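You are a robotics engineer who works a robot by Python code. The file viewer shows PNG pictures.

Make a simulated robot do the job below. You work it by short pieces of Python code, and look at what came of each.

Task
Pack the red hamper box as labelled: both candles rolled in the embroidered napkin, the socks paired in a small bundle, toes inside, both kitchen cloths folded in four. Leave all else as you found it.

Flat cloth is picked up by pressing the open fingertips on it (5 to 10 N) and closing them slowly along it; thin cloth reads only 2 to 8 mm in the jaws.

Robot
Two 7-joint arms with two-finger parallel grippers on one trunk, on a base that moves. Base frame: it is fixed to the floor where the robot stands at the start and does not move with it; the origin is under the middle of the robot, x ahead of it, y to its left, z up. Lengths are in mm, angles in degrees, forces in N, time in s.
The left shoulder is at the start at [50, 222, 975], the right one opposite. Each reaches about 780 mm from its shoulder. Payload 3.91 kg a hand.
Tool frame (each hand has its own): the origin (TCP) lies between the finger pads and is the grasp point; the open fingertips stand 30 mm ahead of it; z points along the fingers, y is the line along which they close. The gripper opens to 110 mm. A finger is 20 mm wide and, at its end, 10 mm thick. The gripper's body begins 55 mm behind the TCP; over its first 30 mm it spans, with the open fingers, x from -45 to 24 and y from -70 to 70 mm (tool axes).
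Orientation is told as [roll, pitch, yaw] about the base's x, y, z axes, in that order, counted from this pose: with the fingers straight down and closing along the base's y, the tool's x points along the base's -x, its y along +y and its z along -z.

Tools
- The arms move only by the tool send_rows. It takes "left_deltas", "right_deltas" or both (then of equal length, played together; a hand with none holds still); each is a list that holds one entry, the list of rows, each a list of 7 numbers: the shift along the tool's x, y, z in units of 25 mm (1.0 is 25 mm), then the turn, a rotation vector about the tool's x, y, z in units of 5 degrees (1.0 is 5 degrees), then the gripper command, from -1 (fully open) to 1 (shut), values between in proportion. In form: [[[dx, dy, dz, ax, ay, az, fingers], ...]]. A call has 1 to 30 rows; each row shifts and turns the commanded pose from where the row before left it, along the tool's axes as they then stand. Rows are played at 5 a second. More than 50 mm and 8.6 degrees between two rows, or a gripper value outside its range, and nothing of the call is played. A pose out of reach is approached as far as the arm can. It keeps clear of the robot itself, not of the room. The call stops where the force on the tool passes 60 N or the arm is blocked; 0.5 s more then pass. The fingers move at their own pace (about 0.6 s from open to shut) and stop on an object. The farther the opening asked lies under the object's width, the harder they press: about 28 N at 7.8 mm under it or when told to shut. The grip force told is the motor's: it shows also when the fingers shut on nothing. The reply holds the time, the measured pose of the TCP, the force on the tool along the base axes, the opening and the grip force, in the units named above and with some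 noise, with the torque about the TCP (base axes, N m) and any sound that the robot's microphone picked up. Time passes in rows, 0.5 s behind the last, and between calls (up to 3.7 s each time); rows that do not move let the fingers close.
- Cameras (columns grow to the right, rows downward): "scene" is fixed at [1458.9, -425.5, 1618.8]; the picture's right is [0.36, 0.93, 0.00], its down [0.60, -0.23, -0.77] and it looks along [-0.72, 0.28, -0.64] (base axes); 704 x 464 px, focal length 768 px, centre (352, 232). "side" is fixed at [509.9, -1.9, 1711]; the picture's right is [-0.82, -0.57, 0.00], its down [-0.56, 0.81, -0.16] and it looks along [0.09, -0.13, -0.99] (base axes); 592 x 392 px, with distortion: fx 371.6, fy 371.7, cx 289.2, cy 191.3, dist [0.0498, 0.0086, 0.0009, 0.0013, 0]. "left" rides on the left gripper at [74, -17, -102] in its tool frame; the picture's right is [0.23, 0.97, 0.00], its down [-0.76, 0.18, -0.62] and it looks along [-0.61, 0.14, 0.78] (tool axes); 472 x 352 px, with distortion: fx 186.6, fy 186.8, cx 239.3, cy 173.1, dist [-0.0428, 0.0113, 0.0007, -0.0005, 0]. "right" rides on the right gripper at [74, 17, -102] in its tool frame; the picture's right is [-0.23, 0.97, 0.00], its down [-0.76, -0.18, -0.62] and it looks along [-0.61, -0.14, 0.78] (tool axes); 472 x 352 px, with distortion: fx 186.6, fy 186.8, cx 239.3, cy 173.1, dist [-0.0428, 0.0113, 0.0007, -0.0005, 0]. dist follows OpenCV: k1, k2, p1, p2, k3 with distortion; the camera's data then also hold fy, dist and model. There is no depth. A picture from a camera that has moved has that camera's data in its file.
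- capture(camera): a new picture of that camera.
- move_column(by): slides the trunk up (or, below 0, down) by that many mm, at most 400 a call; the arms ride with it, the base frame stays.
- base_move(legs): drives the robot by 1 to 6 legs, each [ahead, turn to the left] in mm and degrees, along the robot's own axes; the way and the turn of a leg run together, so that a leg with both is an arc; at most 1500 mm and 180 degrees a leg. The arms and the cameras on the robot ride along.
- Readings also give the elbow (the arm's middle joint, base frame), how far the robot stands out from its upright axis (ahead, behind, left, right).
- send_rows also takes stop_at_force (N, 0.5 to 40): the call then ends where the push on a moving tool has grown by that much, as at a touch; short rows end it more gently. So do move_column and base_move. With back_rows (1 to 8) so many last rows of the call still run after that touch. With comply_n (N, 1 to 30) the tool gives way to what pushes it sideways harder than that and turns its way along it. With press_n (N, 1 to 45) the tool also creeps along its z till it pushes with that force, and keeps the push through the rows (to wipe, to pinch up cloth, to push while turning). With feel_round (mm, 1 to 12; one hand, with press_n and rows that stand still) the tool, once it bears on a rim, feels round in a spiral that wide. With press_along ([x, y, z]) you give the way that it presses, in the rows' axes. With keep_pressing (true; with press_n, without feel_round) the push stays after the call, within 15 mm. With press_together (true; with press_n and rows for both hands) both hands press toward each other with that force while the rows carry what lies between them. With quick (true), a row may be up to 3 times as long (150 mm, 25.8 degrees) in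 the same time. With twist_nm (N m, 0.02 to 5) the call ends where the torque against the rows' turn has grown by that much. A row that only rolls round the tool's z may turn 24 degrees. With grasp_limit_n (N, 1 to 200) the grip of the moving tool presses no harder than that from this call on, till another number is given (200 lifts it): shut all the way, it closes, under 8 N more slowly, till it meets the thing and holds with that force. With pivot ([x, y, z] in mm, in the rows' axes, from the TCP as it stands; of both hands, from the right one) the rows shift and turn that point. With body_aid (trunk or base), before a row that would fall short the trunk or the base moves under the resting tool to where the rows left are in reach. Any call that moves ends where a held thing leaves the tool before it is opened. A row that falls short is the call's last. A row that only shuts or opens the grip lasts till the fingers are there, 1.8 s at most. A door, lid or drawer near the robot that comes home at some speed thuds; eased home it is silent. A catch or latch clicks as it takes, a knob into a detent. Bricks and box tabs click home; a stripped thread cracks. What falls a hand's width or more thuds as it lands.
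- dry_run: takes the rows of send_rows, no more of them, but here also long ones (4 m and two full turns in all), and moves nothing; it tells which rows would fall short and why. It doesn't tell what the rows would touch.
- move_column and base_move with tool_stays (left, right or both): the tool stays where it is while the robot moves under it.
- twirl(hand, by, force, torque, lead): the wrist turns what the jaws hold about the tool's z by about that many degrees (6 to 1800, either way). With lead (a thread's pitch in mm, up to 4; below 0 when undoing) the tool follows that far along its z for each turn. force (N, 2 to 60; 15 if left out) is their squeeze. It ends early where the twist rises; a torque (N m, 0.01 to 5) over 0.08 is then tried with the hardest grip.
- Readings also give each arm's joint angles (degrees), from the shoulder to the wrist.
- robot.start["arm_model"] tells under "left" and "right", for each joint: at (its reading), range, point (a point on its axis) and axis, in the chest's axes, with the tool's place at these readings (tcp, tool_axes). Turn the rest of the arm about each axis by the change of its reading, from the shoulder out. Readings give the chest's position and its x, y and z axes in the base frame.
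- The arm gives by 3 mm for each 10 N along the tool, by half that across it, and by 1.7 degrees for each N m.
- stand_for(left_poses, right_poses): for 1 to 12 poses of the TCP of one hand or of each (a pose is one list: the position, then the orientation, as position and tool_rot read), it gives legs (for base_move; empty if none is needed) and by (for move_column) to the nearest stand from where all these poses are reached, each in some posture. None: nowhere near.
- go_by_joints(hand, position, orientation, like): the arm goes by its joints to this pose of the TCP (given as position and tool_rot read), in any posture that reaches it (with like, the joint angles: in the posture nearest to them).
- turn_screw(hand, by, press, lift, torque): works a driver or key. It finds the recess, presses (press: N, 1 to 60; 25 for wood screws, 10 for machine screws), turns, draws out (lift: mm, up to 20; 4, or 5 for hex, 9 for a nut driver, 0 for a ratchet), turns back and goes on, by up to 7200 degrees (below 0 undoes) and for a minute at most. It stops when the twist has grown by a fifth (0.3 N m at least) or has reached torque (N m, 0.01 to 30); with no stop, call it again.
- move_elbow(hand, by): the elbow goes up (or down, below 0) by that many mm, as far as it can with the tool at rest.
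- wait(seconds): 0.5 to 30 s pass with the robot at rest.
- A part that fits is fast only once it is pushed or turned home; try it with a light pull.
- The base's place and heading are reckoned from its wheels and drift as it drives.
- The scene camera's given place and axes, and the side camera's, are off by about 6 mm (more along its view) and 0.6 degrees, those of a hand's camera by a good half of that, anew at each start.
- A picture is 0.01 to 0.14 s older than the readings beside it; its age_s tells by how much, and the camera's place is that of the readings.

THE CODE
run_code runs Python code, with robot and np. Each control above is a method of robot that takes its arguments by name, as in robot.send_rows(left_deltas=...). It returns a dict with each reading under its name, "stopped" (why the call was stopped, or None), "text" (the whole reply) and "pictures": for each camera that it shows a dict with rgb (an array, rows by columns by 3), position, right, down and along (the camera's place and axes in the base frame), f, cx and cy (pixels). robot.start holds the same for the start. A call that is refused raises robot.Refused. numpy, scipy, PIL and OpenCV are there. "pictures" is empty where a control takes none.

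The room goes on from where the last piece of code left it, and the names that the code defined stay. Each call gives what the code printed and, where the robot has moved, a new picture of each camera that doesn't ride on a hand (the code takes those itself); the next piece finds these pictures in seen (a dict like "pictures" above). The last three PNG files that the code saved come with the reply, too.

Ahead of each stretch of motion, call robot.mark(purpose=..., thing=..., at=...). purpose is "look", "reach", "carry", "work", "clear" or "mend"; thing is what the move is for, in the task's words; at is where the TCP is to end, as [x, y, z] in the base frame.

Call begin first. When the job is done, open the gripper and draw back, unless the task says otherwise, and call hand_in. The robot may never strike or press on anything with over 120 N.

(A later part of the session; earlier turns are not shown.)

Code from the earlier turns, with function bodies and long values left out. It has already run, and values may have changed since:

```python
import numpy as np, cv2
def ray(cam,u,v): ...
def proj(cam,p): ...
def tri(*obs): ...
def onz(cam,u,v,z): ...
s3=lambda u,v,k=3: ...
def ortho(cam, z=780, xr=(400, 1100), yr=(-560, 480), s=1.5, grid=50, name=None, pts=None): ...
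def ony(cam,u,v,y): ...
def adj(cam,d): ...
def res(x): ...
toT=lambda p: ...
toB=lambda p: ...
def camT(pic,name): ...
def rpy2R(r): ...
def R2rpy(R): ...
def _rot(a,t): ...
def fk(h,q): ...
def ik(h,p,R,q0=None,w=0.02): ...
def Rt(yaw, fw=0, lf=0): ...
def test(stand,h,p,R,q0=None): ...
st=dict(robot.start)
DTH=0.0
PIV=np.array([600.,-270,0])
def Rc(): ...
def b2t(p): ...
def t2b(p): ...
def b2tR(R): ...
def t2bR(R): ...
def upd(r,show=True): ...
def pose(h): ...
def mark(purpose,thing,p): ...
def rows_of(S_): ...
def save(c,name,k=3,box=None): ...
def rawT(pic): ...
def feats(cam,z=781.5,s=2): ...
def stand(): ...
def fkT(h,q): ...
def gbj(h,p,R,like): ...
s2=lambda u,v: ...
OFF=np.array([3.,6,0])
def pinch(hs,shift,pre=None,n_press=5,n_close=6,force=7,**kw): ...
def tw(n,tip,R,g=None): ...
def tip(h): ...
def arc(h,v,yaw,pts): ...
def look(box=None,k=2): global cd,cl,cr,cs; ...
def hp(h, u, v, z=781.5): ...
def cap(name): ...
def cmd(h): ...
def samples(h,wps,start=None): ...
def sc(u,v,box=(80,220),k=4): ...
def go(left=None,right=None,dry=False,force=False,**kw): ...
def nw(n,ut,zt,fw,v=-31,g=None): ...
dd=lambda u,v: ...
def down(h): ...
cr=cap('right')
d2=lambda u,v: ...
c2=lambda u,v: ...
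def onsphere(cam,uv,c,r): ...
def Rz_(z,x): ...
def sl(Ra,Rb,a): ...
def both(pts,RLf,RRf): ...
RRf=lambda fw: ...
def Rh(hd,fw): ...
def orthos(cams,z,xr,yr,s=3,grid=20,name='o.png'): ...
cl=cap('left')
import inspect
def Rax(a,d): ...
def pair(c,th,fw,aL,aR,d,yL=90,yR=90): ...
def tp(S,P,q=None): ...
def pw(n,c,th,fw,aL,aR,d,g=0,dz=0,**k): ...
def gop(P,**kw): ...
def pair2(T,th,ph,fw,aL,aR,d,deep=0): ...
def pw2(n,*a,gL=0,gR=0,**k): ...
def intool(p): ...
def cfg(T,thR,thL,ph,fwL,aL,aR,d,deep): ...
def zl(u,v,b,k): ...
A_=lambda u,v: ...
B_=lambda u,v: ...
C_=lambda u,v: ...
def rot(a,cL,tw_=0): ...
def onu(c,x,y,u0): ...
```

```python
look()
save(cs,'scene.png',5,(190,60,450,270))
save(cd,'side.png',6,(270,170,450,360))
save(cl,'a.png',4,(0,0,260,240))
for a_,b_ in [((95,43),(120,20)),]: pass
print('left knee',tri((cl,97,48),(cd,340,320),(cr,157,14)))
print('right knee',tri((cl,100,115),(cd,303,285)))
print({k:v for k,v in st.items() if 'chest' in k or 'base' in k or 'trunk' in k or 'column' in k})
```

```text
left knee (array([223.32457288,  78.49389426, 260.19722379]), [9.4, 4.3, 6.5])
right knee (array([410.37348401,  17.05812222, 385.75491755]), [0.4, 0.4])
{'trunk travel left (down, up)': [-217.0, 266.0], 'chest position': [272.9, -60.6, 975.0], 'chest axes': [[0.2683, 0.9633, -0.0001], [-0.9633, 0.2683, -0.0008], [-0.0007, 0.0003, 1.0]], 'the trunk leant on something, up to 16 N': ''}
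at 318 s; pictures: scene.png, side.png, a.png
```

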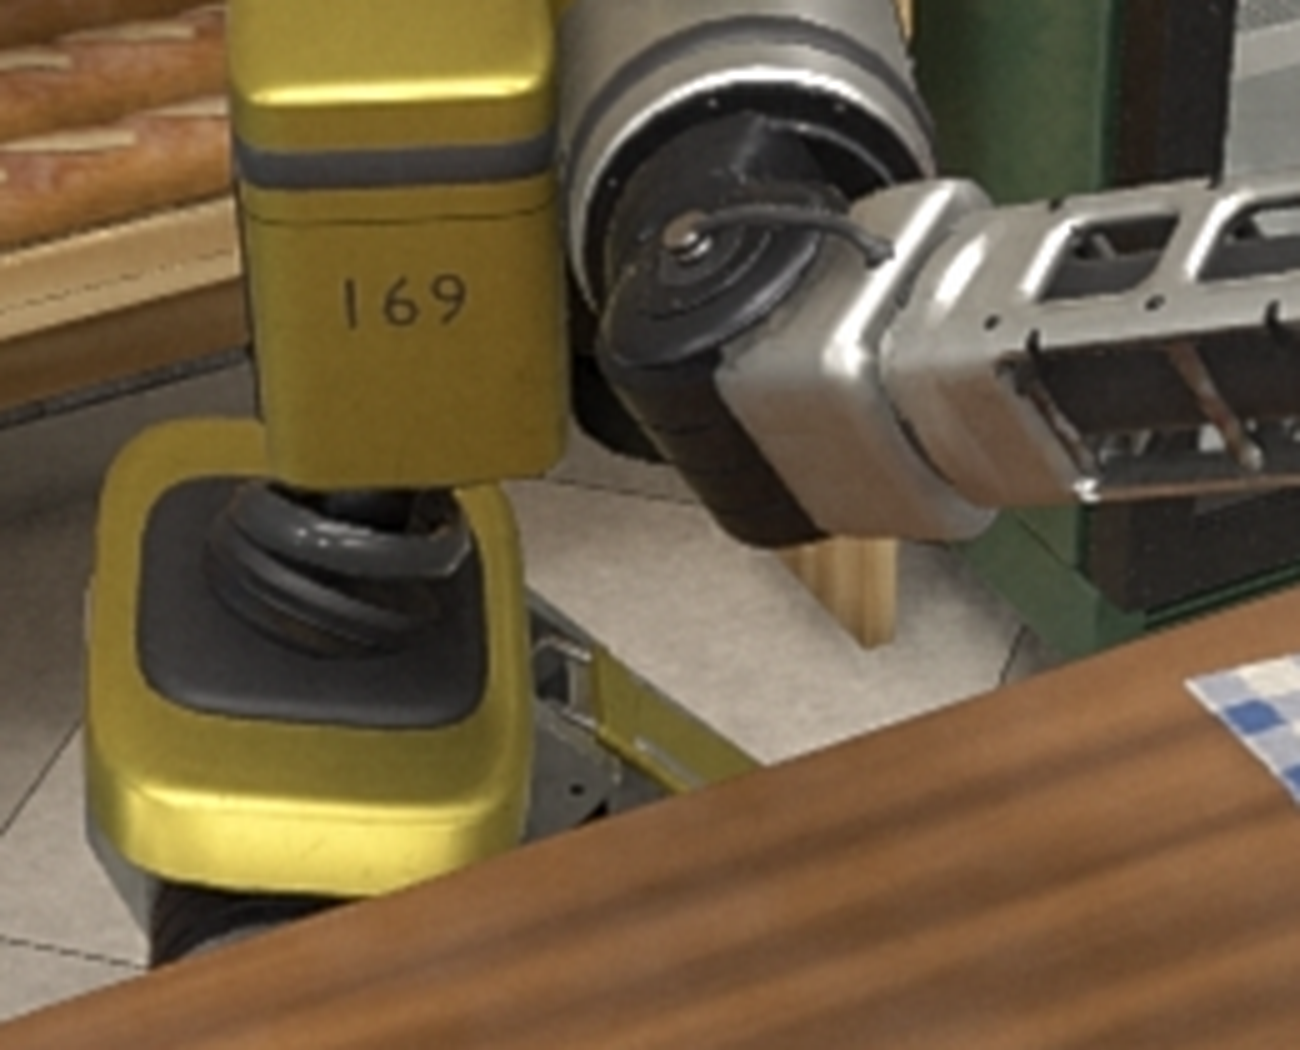

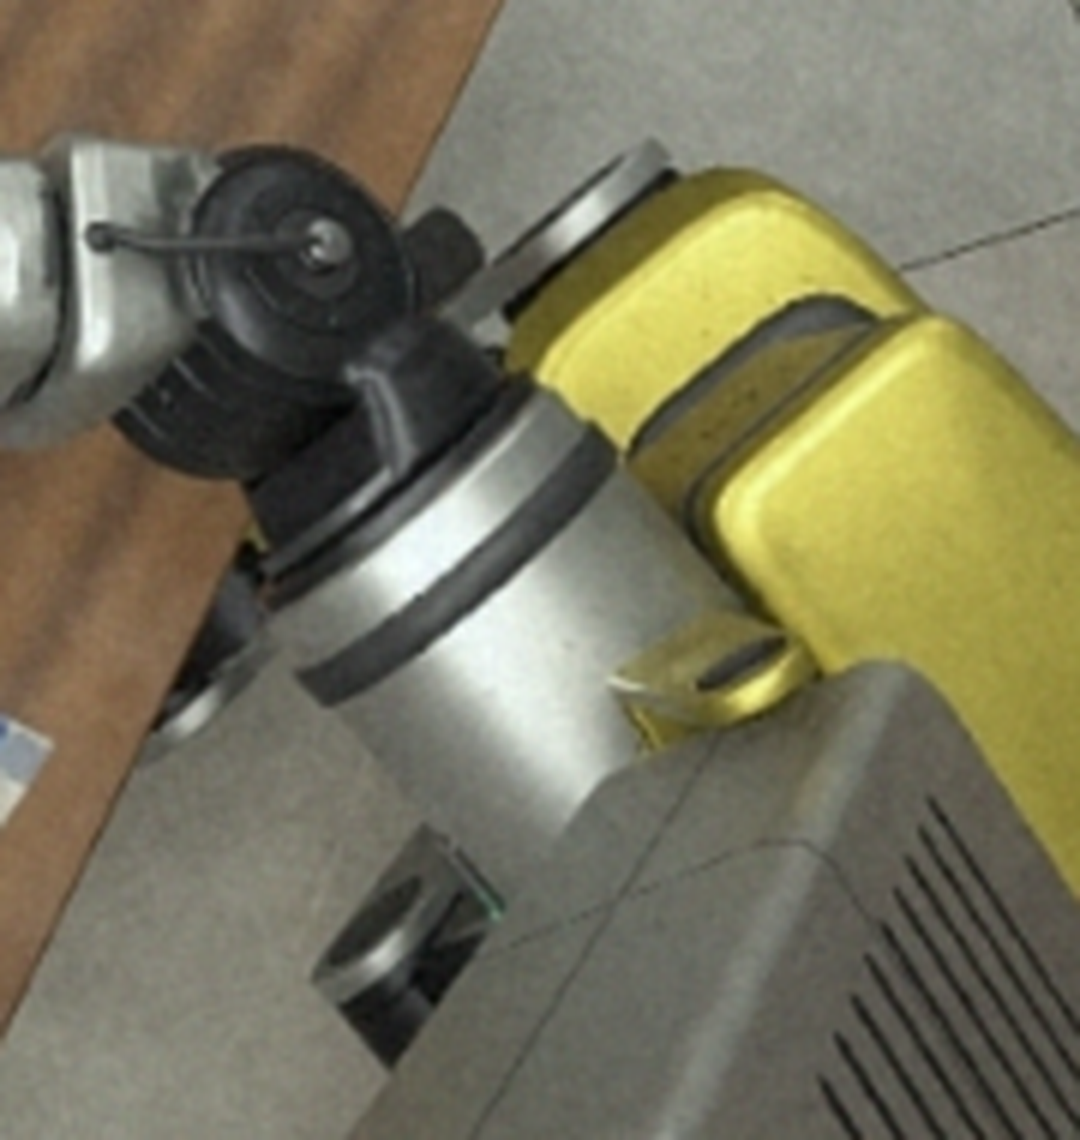

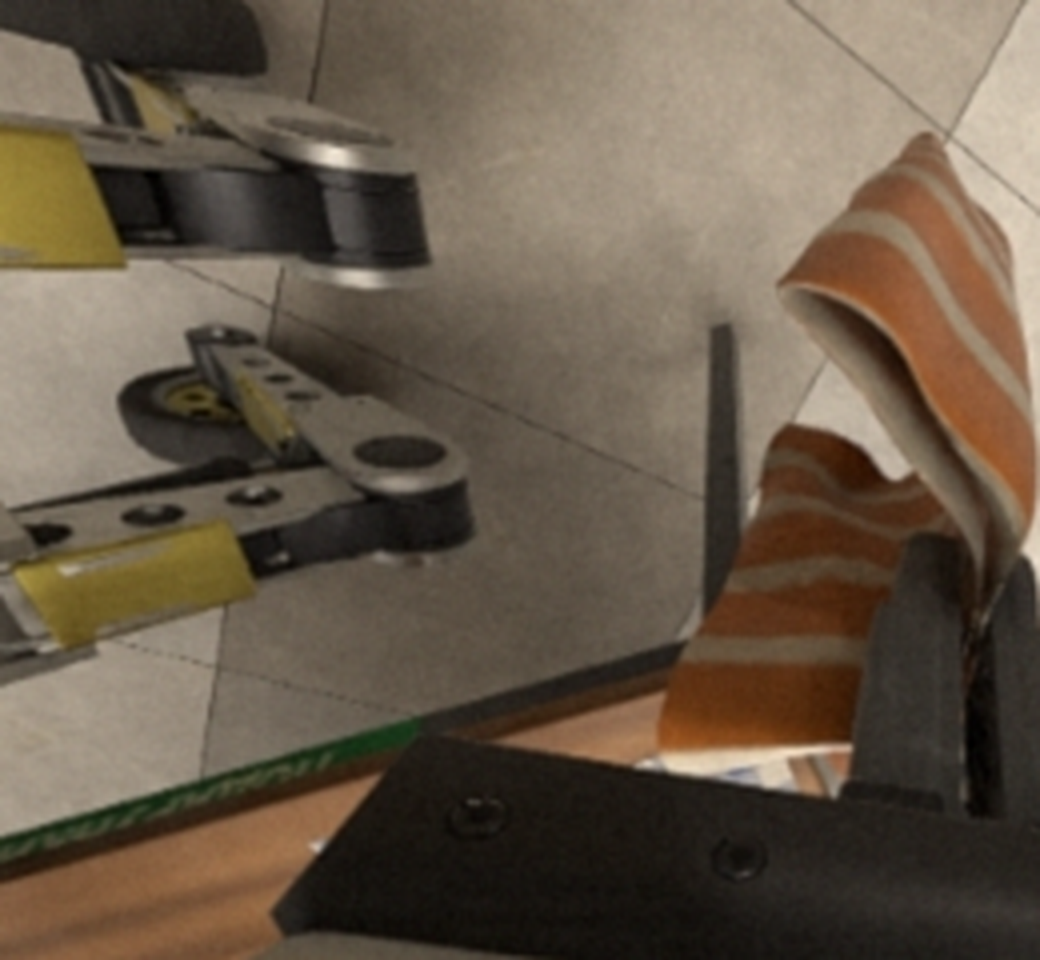

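```python
save(cl,'a.png',12,(0,80,100,150))
for px in [(60,116),(40,121),(20,125),(3,128)]:
    print(px,'floor',onz(cl,*px,0).round(),'u=470',onu(cl,*px,470).round())
print('wheel hub',onz(cl,50,100,75).round(),'wheel side',onz(cd,343,210,100).round(),onz(cd,343,210,0).round())
for z in (0,200,400,600):print(z,proj(cl,np.array([[472,-122,z]]))[0].round(),proj(cd,np.array([[472,-122,z]]))[0].round())
```

```text
(60, 116) floor [ 477. -371.    0.] u=470 [ 470. -353.   26.]
(40, 121) floor [ 474. -477.    0.] u=470 [ 470. -463.   17.]
(20, 125) floor [ 468. -576.    0.] u=470 [ 470. -584.   -9.]
(3, 128) floor [ 461. -657.    0.] u=470 [ 470. -692.  -37.]
wheel hub [ 380. -303.   75.] wheel side [ 377. -328.  100.] [ 369. -344.    0.]
0 [105. 103.] [301. 243.]
200 [ 92. 119.] [303. 242.]
400 [ 74. 141.] [305. 240.]
600 [ 46. 176.] [308. 239.]
at 318 s; pictures: a.png
```

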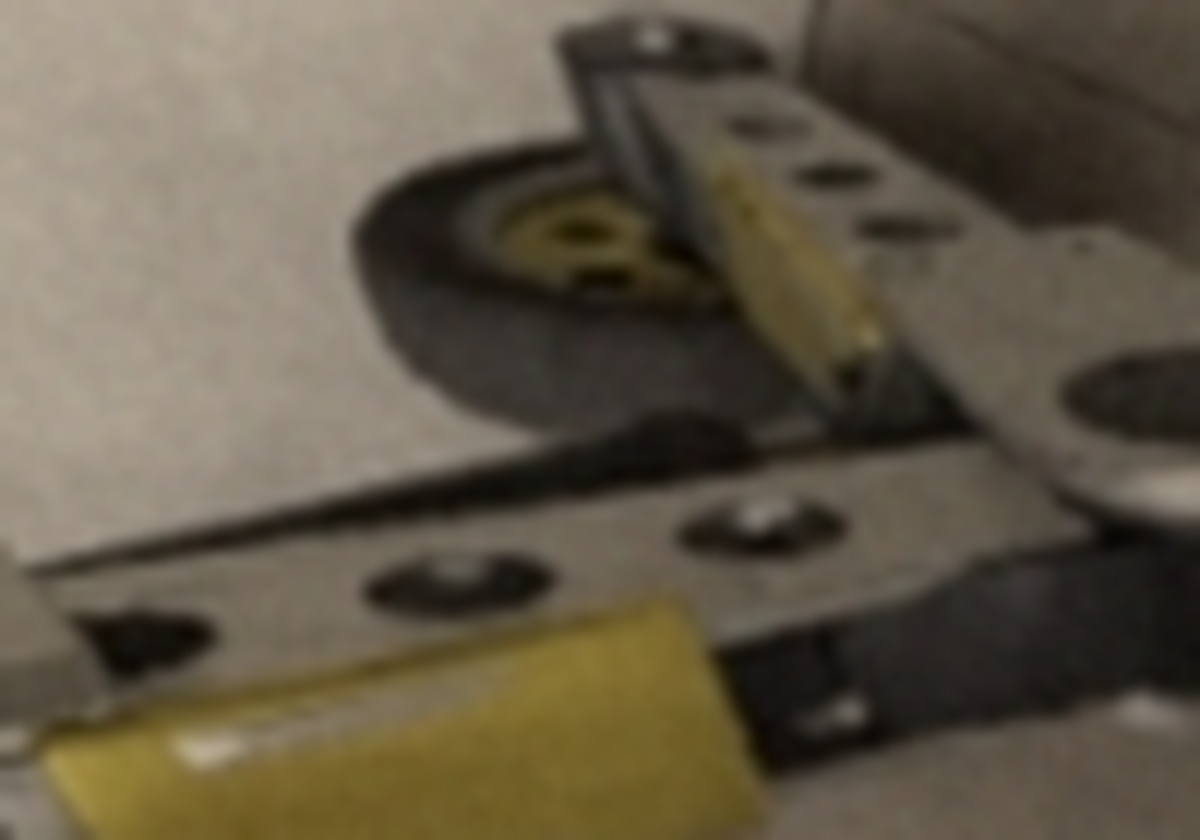

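```python
print(robot.start.get('trunk travel left (down, up)'),robot.start.get('chest position'))
for k,v in list(globals().items()):
    if isinstance(v,dict) and 'chest position' in v: print(k,v.get('time_s'),b2t(v['chest position']).round(),v.get('stands out'))
import linecache
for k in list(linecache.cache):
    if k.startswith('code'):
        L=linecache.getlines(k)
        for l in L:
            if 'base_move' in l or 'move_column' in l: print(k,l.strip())
```

```text
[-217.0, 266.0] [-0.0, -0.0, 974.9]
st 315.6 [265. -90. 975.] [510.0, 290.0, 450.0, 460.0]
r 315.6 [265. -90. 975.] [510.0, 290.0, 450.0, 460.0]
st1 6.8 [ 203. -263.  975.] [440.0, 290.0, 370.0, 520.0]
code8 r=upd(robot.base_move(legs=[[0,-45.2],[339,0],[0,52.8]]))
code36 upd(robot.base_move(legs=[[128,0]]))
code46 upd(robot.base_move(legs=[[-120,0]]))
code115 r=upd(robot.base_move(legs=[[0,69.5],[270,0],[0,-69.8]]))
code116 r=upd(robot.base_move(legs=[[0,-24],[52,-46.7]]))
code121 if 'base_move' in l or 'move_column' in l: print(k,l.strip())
at 318 s; pictures: none, as the robot has not moved
```

```python
S=stand();Rb=Rax('z',S[2])
def rel(p): return (Rb.T@(np.array(p)-[S[0],S[1],0])).round()
for n,obs in [('hip rear-right',[(cs,212,220),(cd,396.7,202.5)]),('hip front-right',[(cs,292,222),(cd,360.8,230),(cr,52,137)]),('plate top',[(cd,373,200),(cr,52,153),(cs,232,248)]),('thigh yellow front',[(cl,62,143),(cr,141,95)]),('thigh plate end',[(cl,38,160),(cr,100,97)])]:
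    p_,e=tri(*obs);print(n,p_.round(),e,'rel',rel(p_))
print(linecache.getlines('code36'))
```

```text
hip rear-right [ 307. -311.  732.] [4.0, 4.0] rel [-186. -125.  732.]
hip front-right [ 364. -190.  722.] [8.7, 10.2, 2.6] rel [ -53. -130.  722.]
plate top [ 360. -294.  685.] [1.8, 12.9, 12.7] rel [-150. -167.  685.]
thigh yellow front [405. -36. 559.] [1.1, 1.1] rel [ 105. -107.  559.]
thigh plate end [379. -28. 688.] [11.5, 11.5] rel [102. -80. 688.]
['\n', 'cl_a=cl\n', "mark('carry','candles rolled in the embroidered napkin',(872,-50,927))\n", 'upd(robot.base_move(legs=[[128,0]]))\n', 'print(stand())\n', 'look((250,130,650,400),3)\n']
at 318 s; pictures: none, as the robot has not moved
```

```python
mark('mend','orange kitchen cloth',[690,180,1029])
r=upd(robot.base_move(legs=[[-105,0],[0,23.2],[170,0],[0,-90]]))
print(stand())
look()
save(cd,'side.png',2)
```

```text
t 325.1 stopped: None
  left [ 697.5  159.2 1029.7] [ 13.9   0.2 -91.6] F [0.0, 0.6, 1.0] w 3.7 gf 10.0 q [ 146   35 -123   90  -57   85  134]
  right [ 615.  -171.9  990.5] [  0.    5.3 -92.1] F [1.3, -0.9, 0.3] w 42.2 gf 0.0 q [121  40 -90 100 -60 100 -25]
  extra {'the trunk leant on something, up to 13 N': '', 'stops so far': 2}
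(np.float64(225.7662332436047), np.float64(-18.88082246341375), np.float64(-1.8090209918884474), np.float64(974.8))
at 325 s; pictures: scene, side, hands.png, side.png
```

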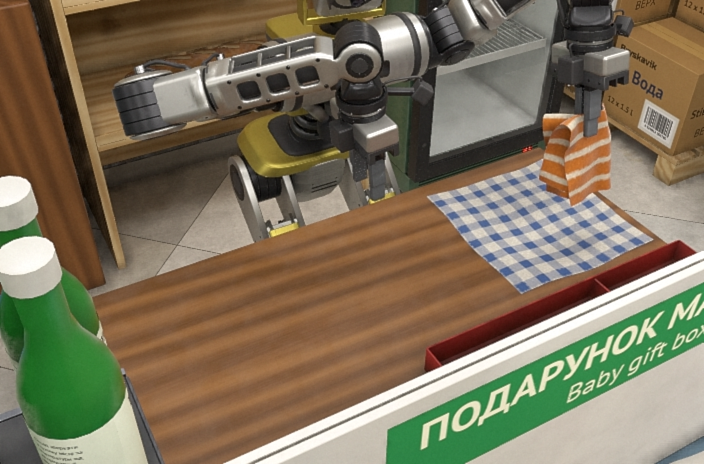

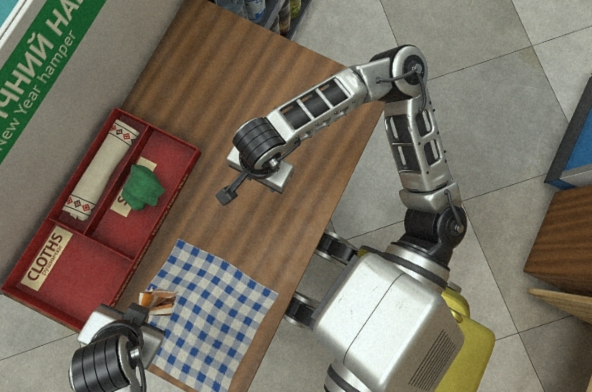

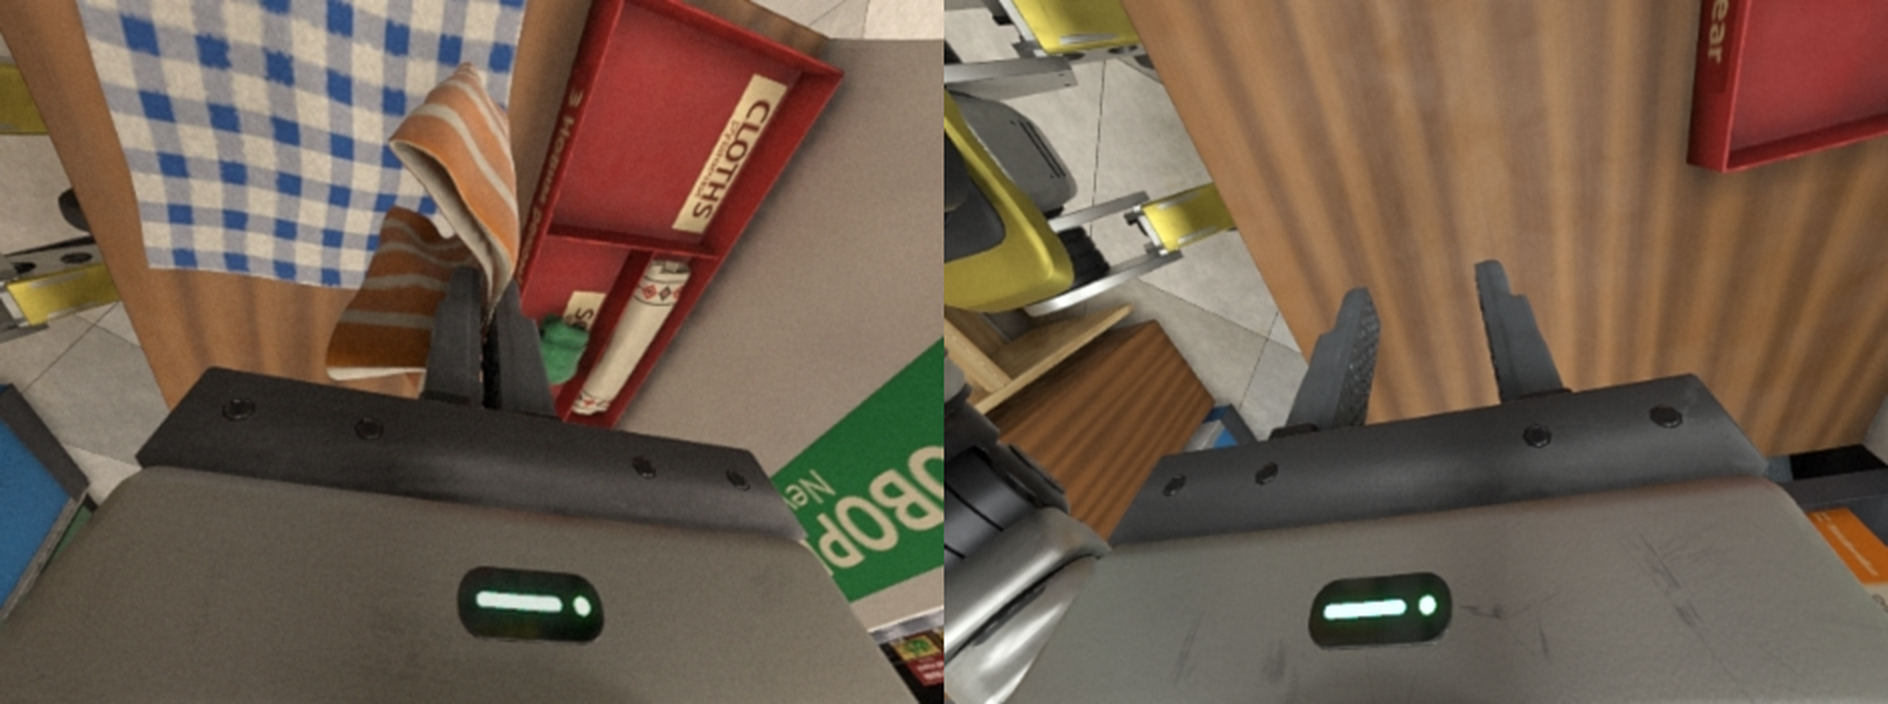

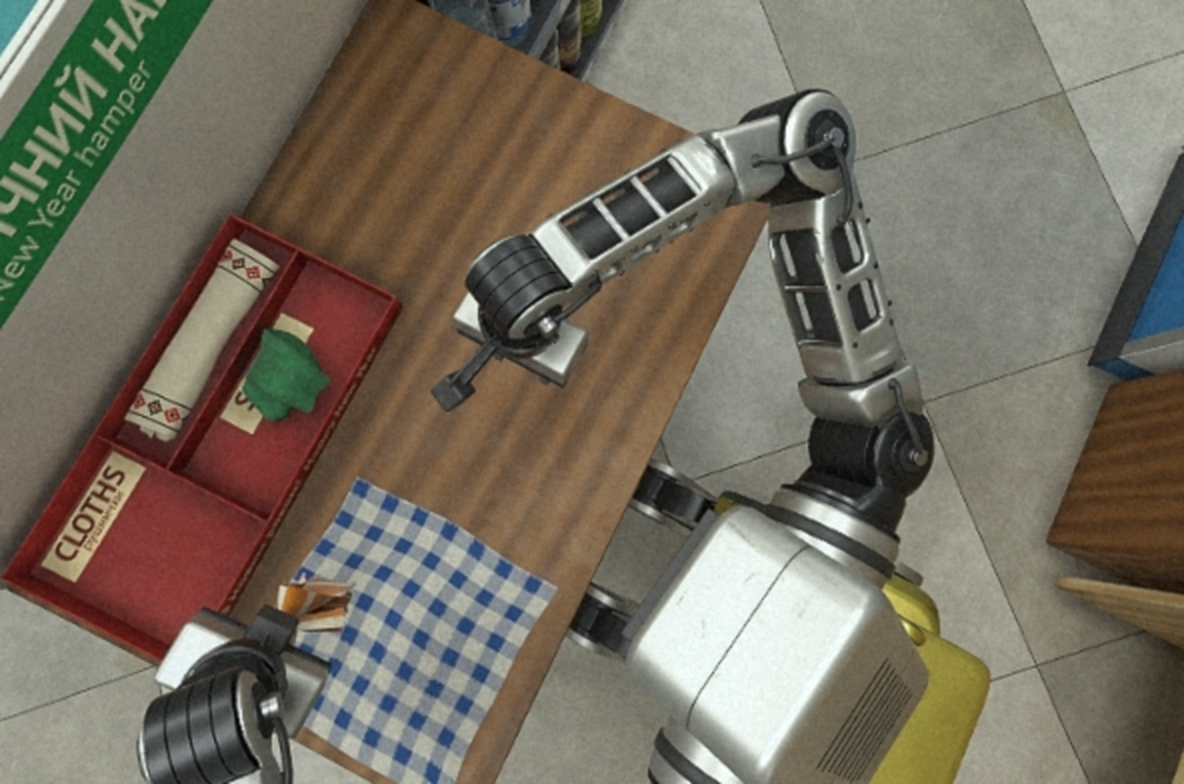

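```python
r=robot.wait(seconds=0.5);print(r['text'][-700:])
st.pop('the trunk leant on something, up to 16 N',None);st.pop('the trunk leant on something, up to 13 N',None)
print(OFF,DTH);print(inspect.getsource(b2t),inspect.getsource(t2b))
look()
orthos([cl,cd],820,(790,1080),(80,320),s=3,grid=20,name='o1.png')
orthos([cr,cd],820,(780,960),(-220,-60),s=4,grid=20,name='o2.png')
orthos([cl,cd],781.5,(440,660),(0,200),s=4,grid=20,name='o3.png')
```

```text
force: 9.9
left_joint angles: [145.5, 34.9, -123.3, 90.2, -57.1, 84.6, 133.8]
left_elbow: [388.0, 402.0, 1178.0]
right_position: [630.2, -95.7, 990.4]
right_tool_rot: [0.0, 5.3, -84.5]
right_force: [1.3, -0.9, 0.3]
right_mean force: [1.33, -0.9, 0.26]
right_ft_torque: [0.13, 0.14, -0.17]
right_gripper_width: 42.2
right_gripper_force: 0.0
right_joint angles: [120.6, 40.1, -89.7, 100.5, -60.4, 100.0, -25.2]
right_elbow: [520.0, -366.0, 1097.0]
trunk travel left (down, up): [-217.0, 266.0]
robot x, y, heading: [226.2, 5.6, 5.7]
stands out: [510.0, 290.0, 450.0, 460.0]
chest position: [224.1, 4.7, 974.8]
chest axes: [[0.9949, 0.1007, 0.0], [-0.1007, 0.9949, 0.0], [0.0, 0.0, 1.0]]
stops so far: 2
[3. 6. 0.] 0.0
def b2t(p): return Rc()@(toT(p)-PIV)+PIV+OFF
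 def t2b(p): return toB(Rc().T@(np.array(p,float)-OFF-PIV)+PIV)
at 327 s; pictures: scene, side, o1.png, o2.png, o3.png
```

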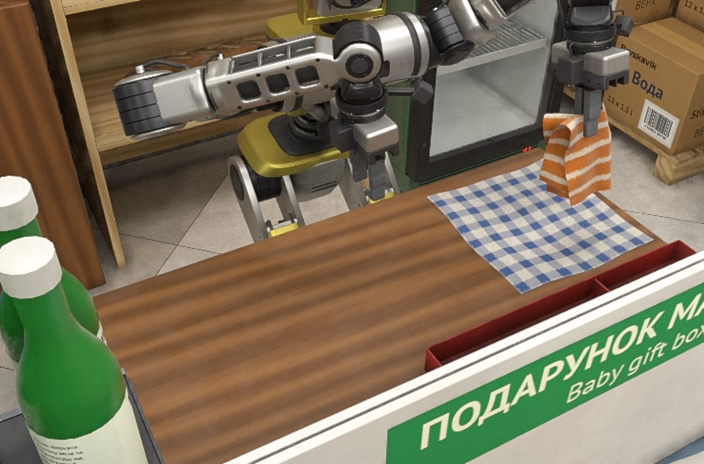

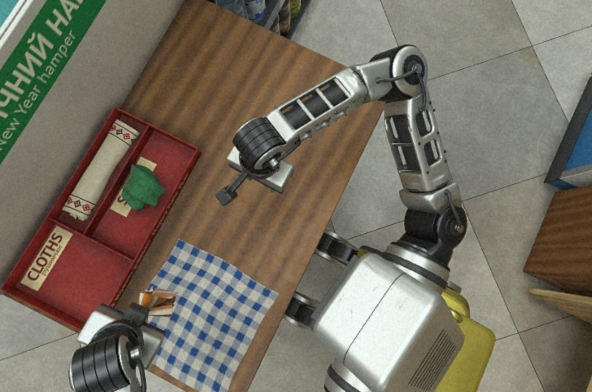

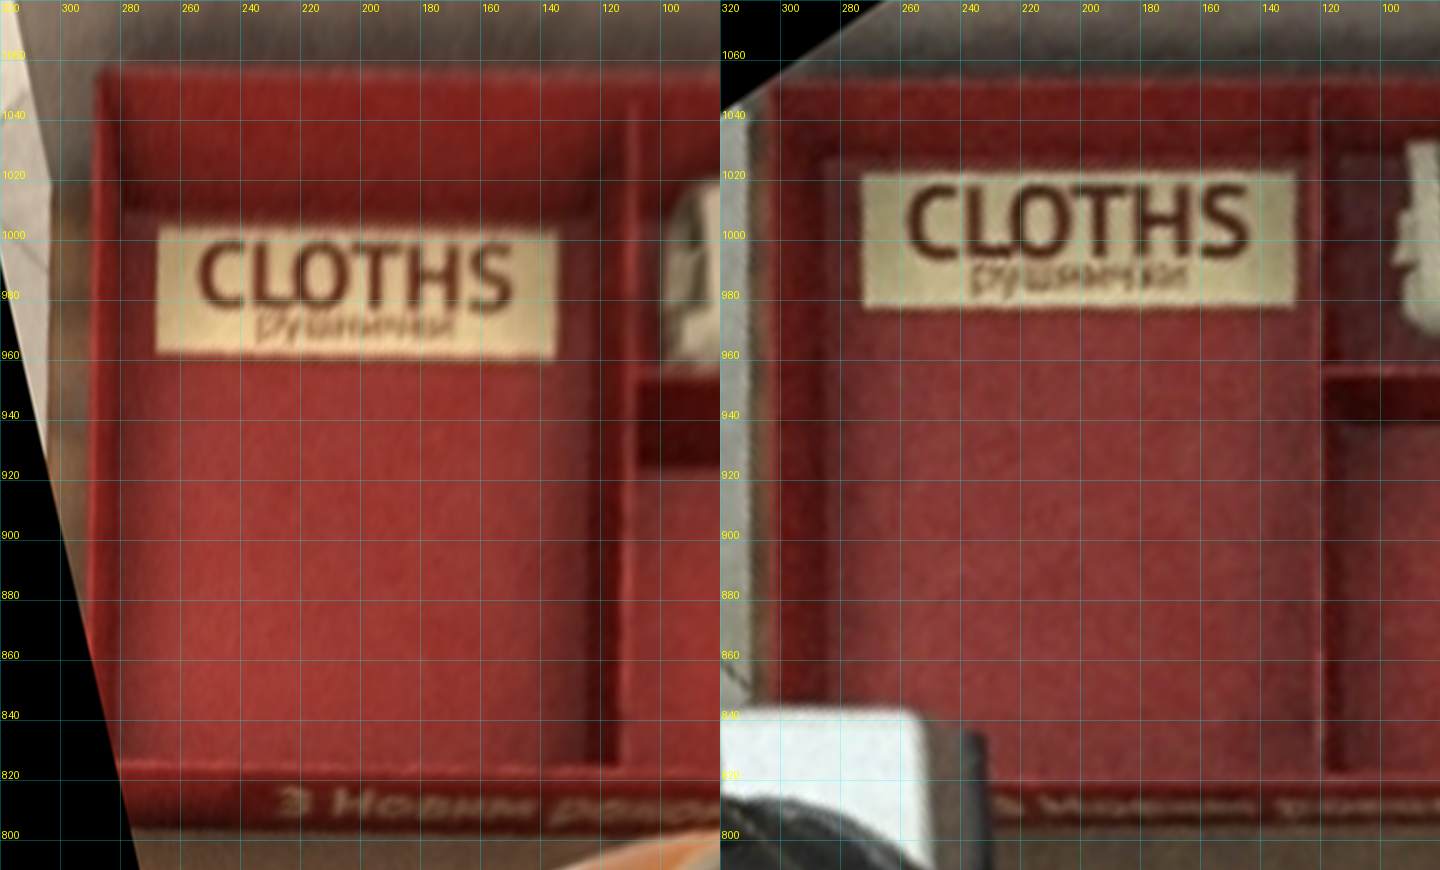

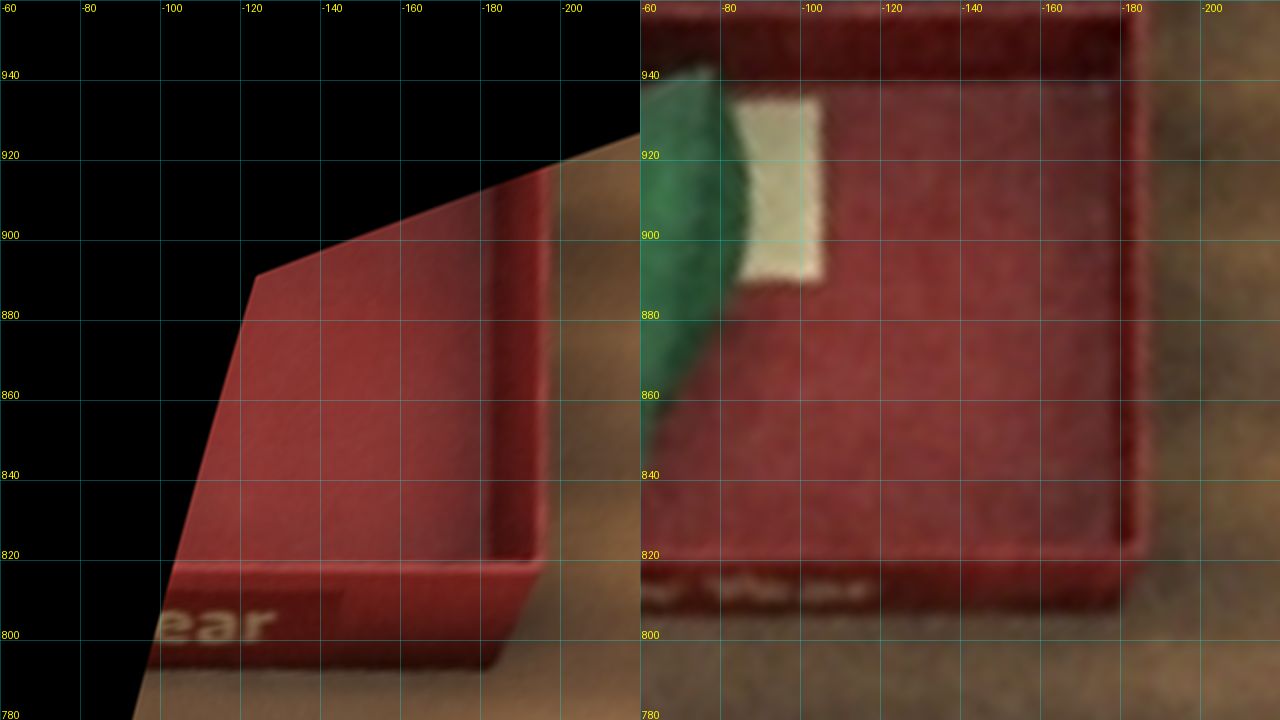

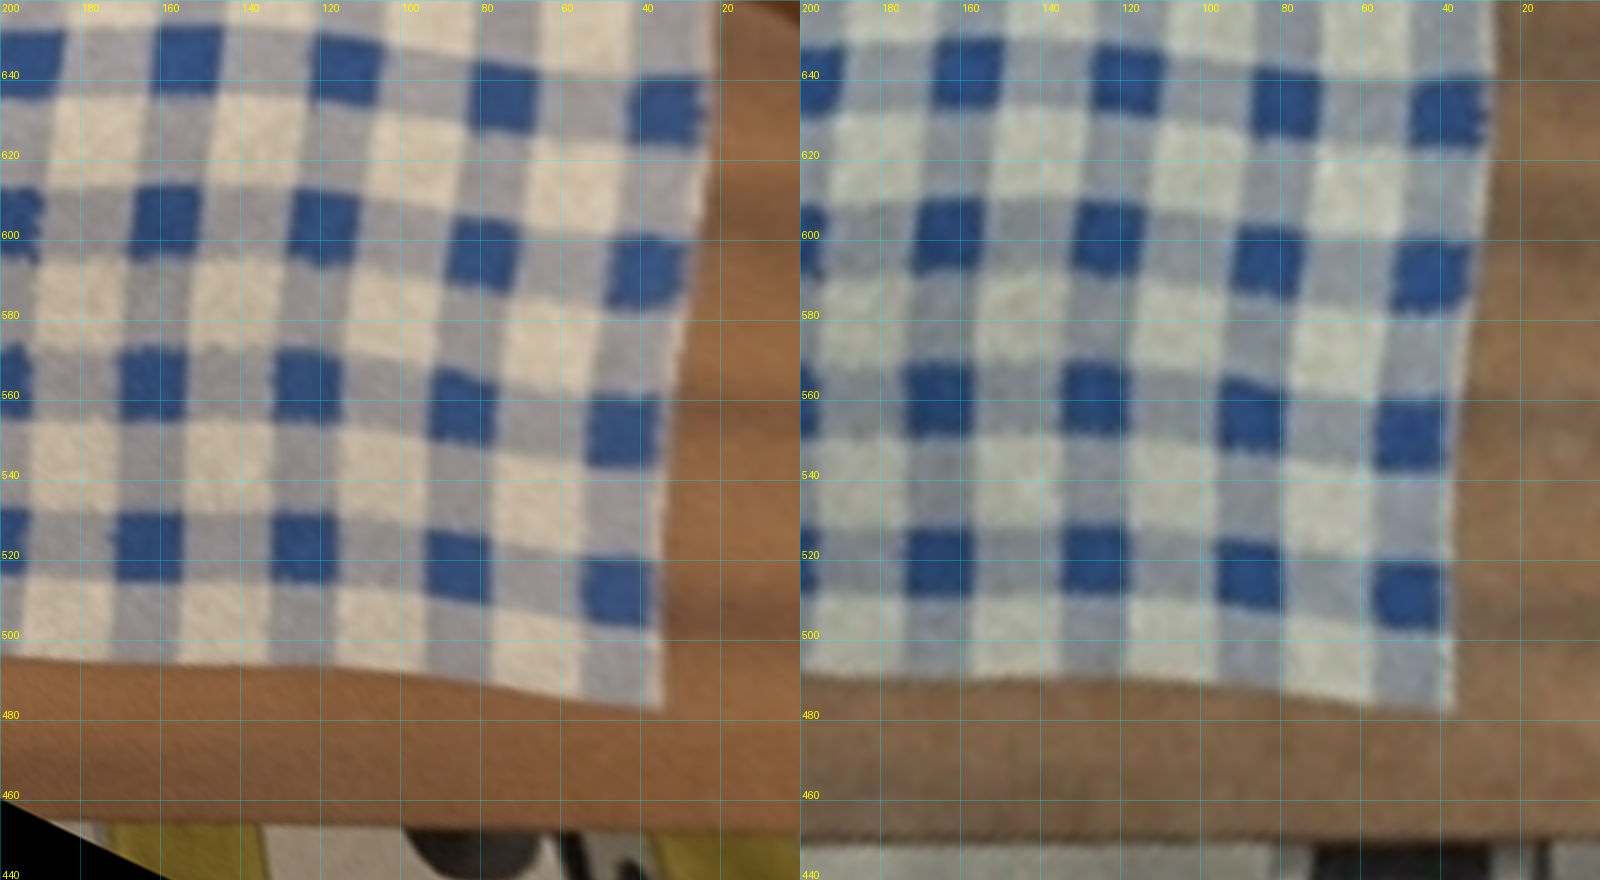

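```python
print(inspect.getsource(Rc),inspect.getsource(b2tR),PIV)
PIV=np.array([320.,-10,0]);DTH=1.0
print(stand(),tip('left'))
mark('carry','orange kitchen cloth',[772,165,1029])
r=upd(robot.base_move(legs=[[76,0]]))
print(stand())
look()
orthos([cl,cd],820,(790,1080),(80,320),s=3,grid=20,name='o1.png')
```

```text
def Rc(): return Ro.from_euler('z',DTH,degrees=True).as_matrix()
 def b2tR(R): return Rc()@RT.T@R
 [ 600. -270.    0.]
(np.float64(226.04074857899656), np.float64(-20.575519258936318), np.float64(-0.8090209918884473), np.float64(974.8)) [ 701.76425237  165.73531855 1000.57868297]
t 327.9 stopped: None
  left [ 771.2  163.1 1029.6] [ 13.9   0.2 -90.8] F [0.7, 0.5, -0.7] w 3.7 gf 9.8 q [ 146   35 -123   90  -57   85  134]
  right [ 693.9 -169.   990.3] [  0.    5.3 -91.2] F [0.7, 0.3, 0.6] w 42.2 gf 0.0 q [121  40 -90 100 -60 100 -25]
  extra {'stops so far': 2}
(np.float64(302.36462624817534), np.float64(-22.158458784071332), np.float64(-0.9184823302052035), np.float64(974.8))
at 328 s; pictures: scene, side, hands.png, o1.png
```

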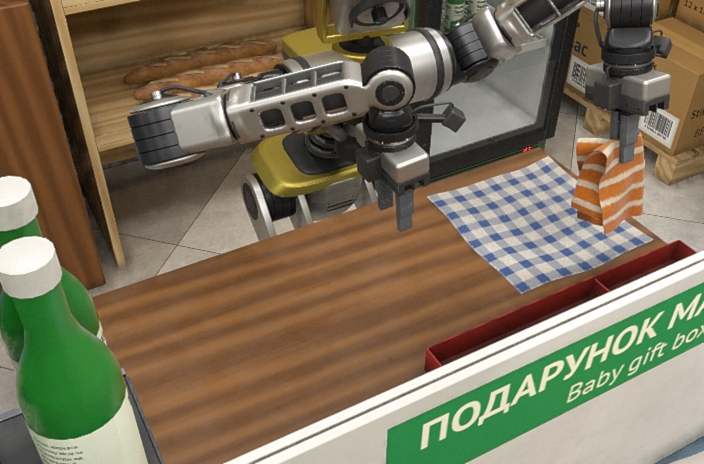

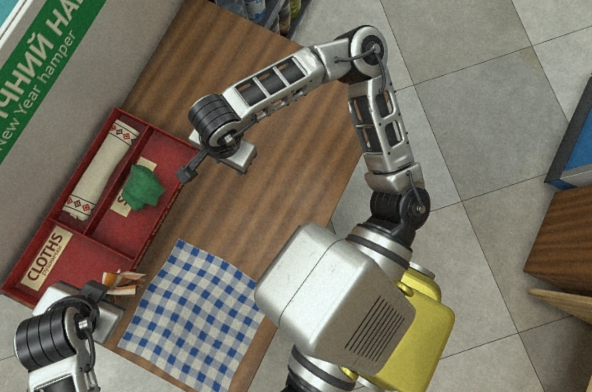

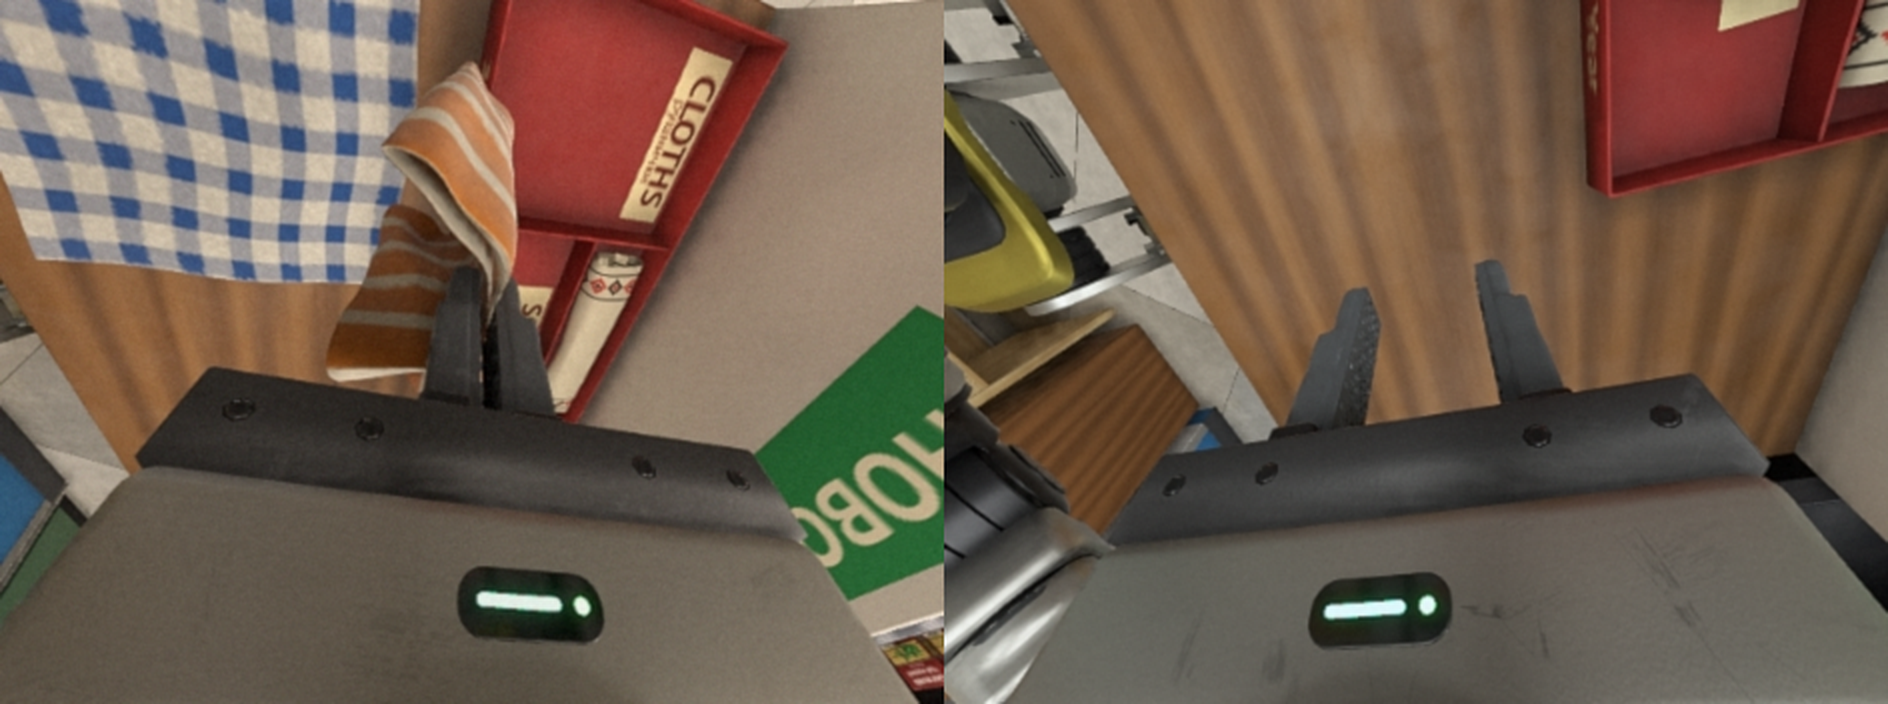

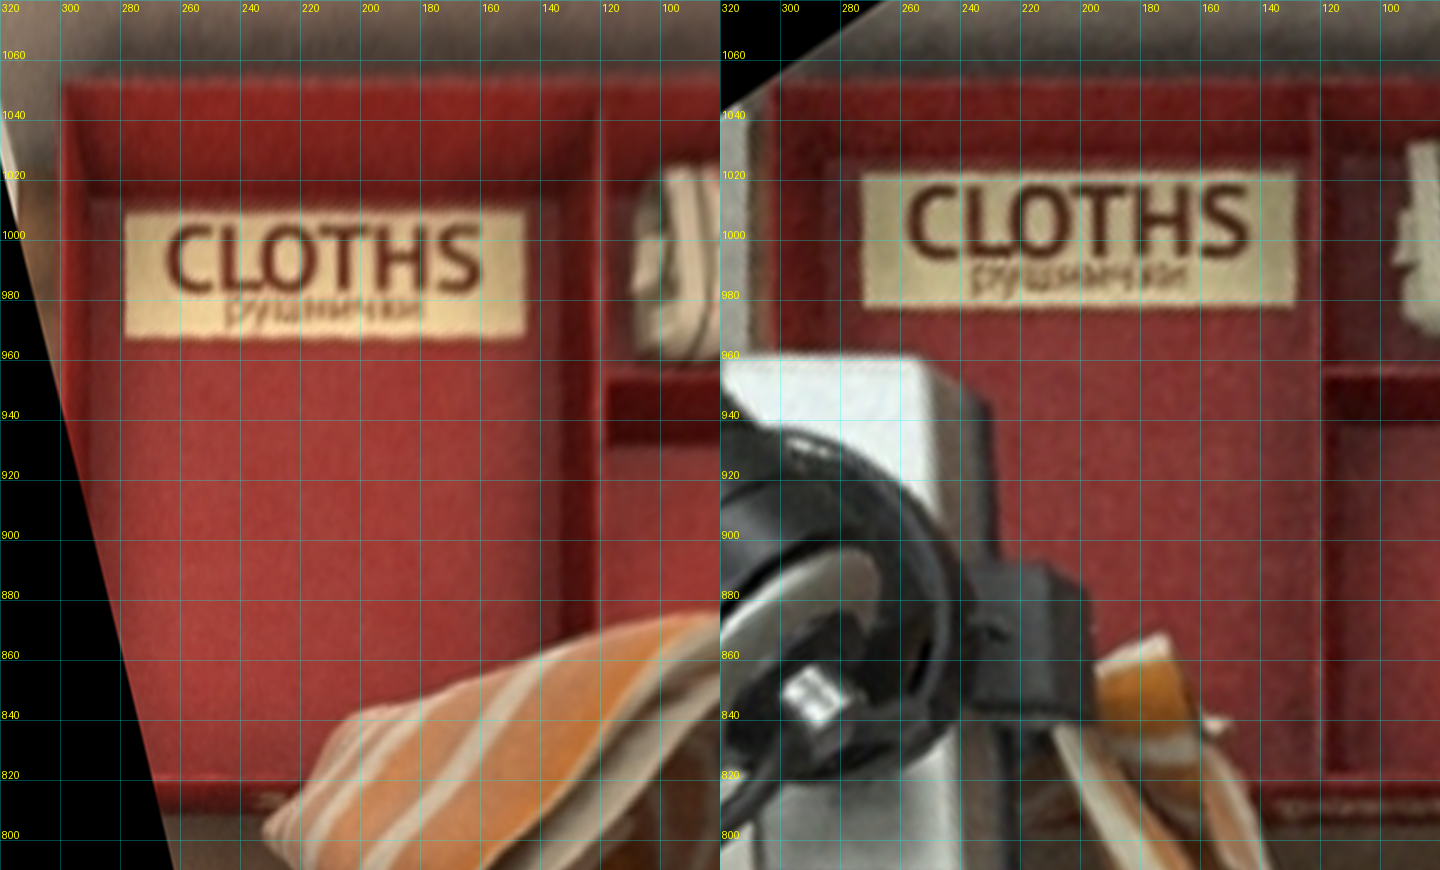

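```python
Rp1=Rt(180,4,12)
print(test(stand(),'left',np.array([905,160,945])-30*Rp1[:,2],Rp1,np.array(st['left_joint angles'])))
WL=[tw(7,[845,162,980],Rt(225,4,8),0),tw(7,[900,160,945],Rp1,0),(5,None,None,0)]
mark('carry','orange kitchen cloth',np.array([900,160,945])-30*Rp1[:,2])
r=go(left=WL)
look()
save(cs,'scene.png',6,(560,160,704,320))
```

```text
(array([ 118.,    7., -122.,   35.,  -65.,   99.,   21.]), np.float64(0.1), array([ 624.,  213., 1105.]))
t 332.2 stopped: None
  left [897.6 153.9 974.3] [-11.9   3.9 179.4] F [0.0, 0.0, -0.4] w 3.7 gf 9.6 q [ 118    9 -117   38  -69  100   24]
  right [ 694.1 -169.1  990.4] [  0.    5.3 -91.2] F [0.4, 0.8, -0.6] w 42.2 gf 0.1 q [121  40 -90 100 -60 100 -25]
  extra {'left_mean force': [0.05, 0.28, -0.41], 'right_mean force': [0.35, 0.76, -0.57], "left joints allow a turn about the tool's z of": [190.0, -150.0], 'stops so far': 2}
at 333 s; pictures: scene, side, hands.png, scene.png
```

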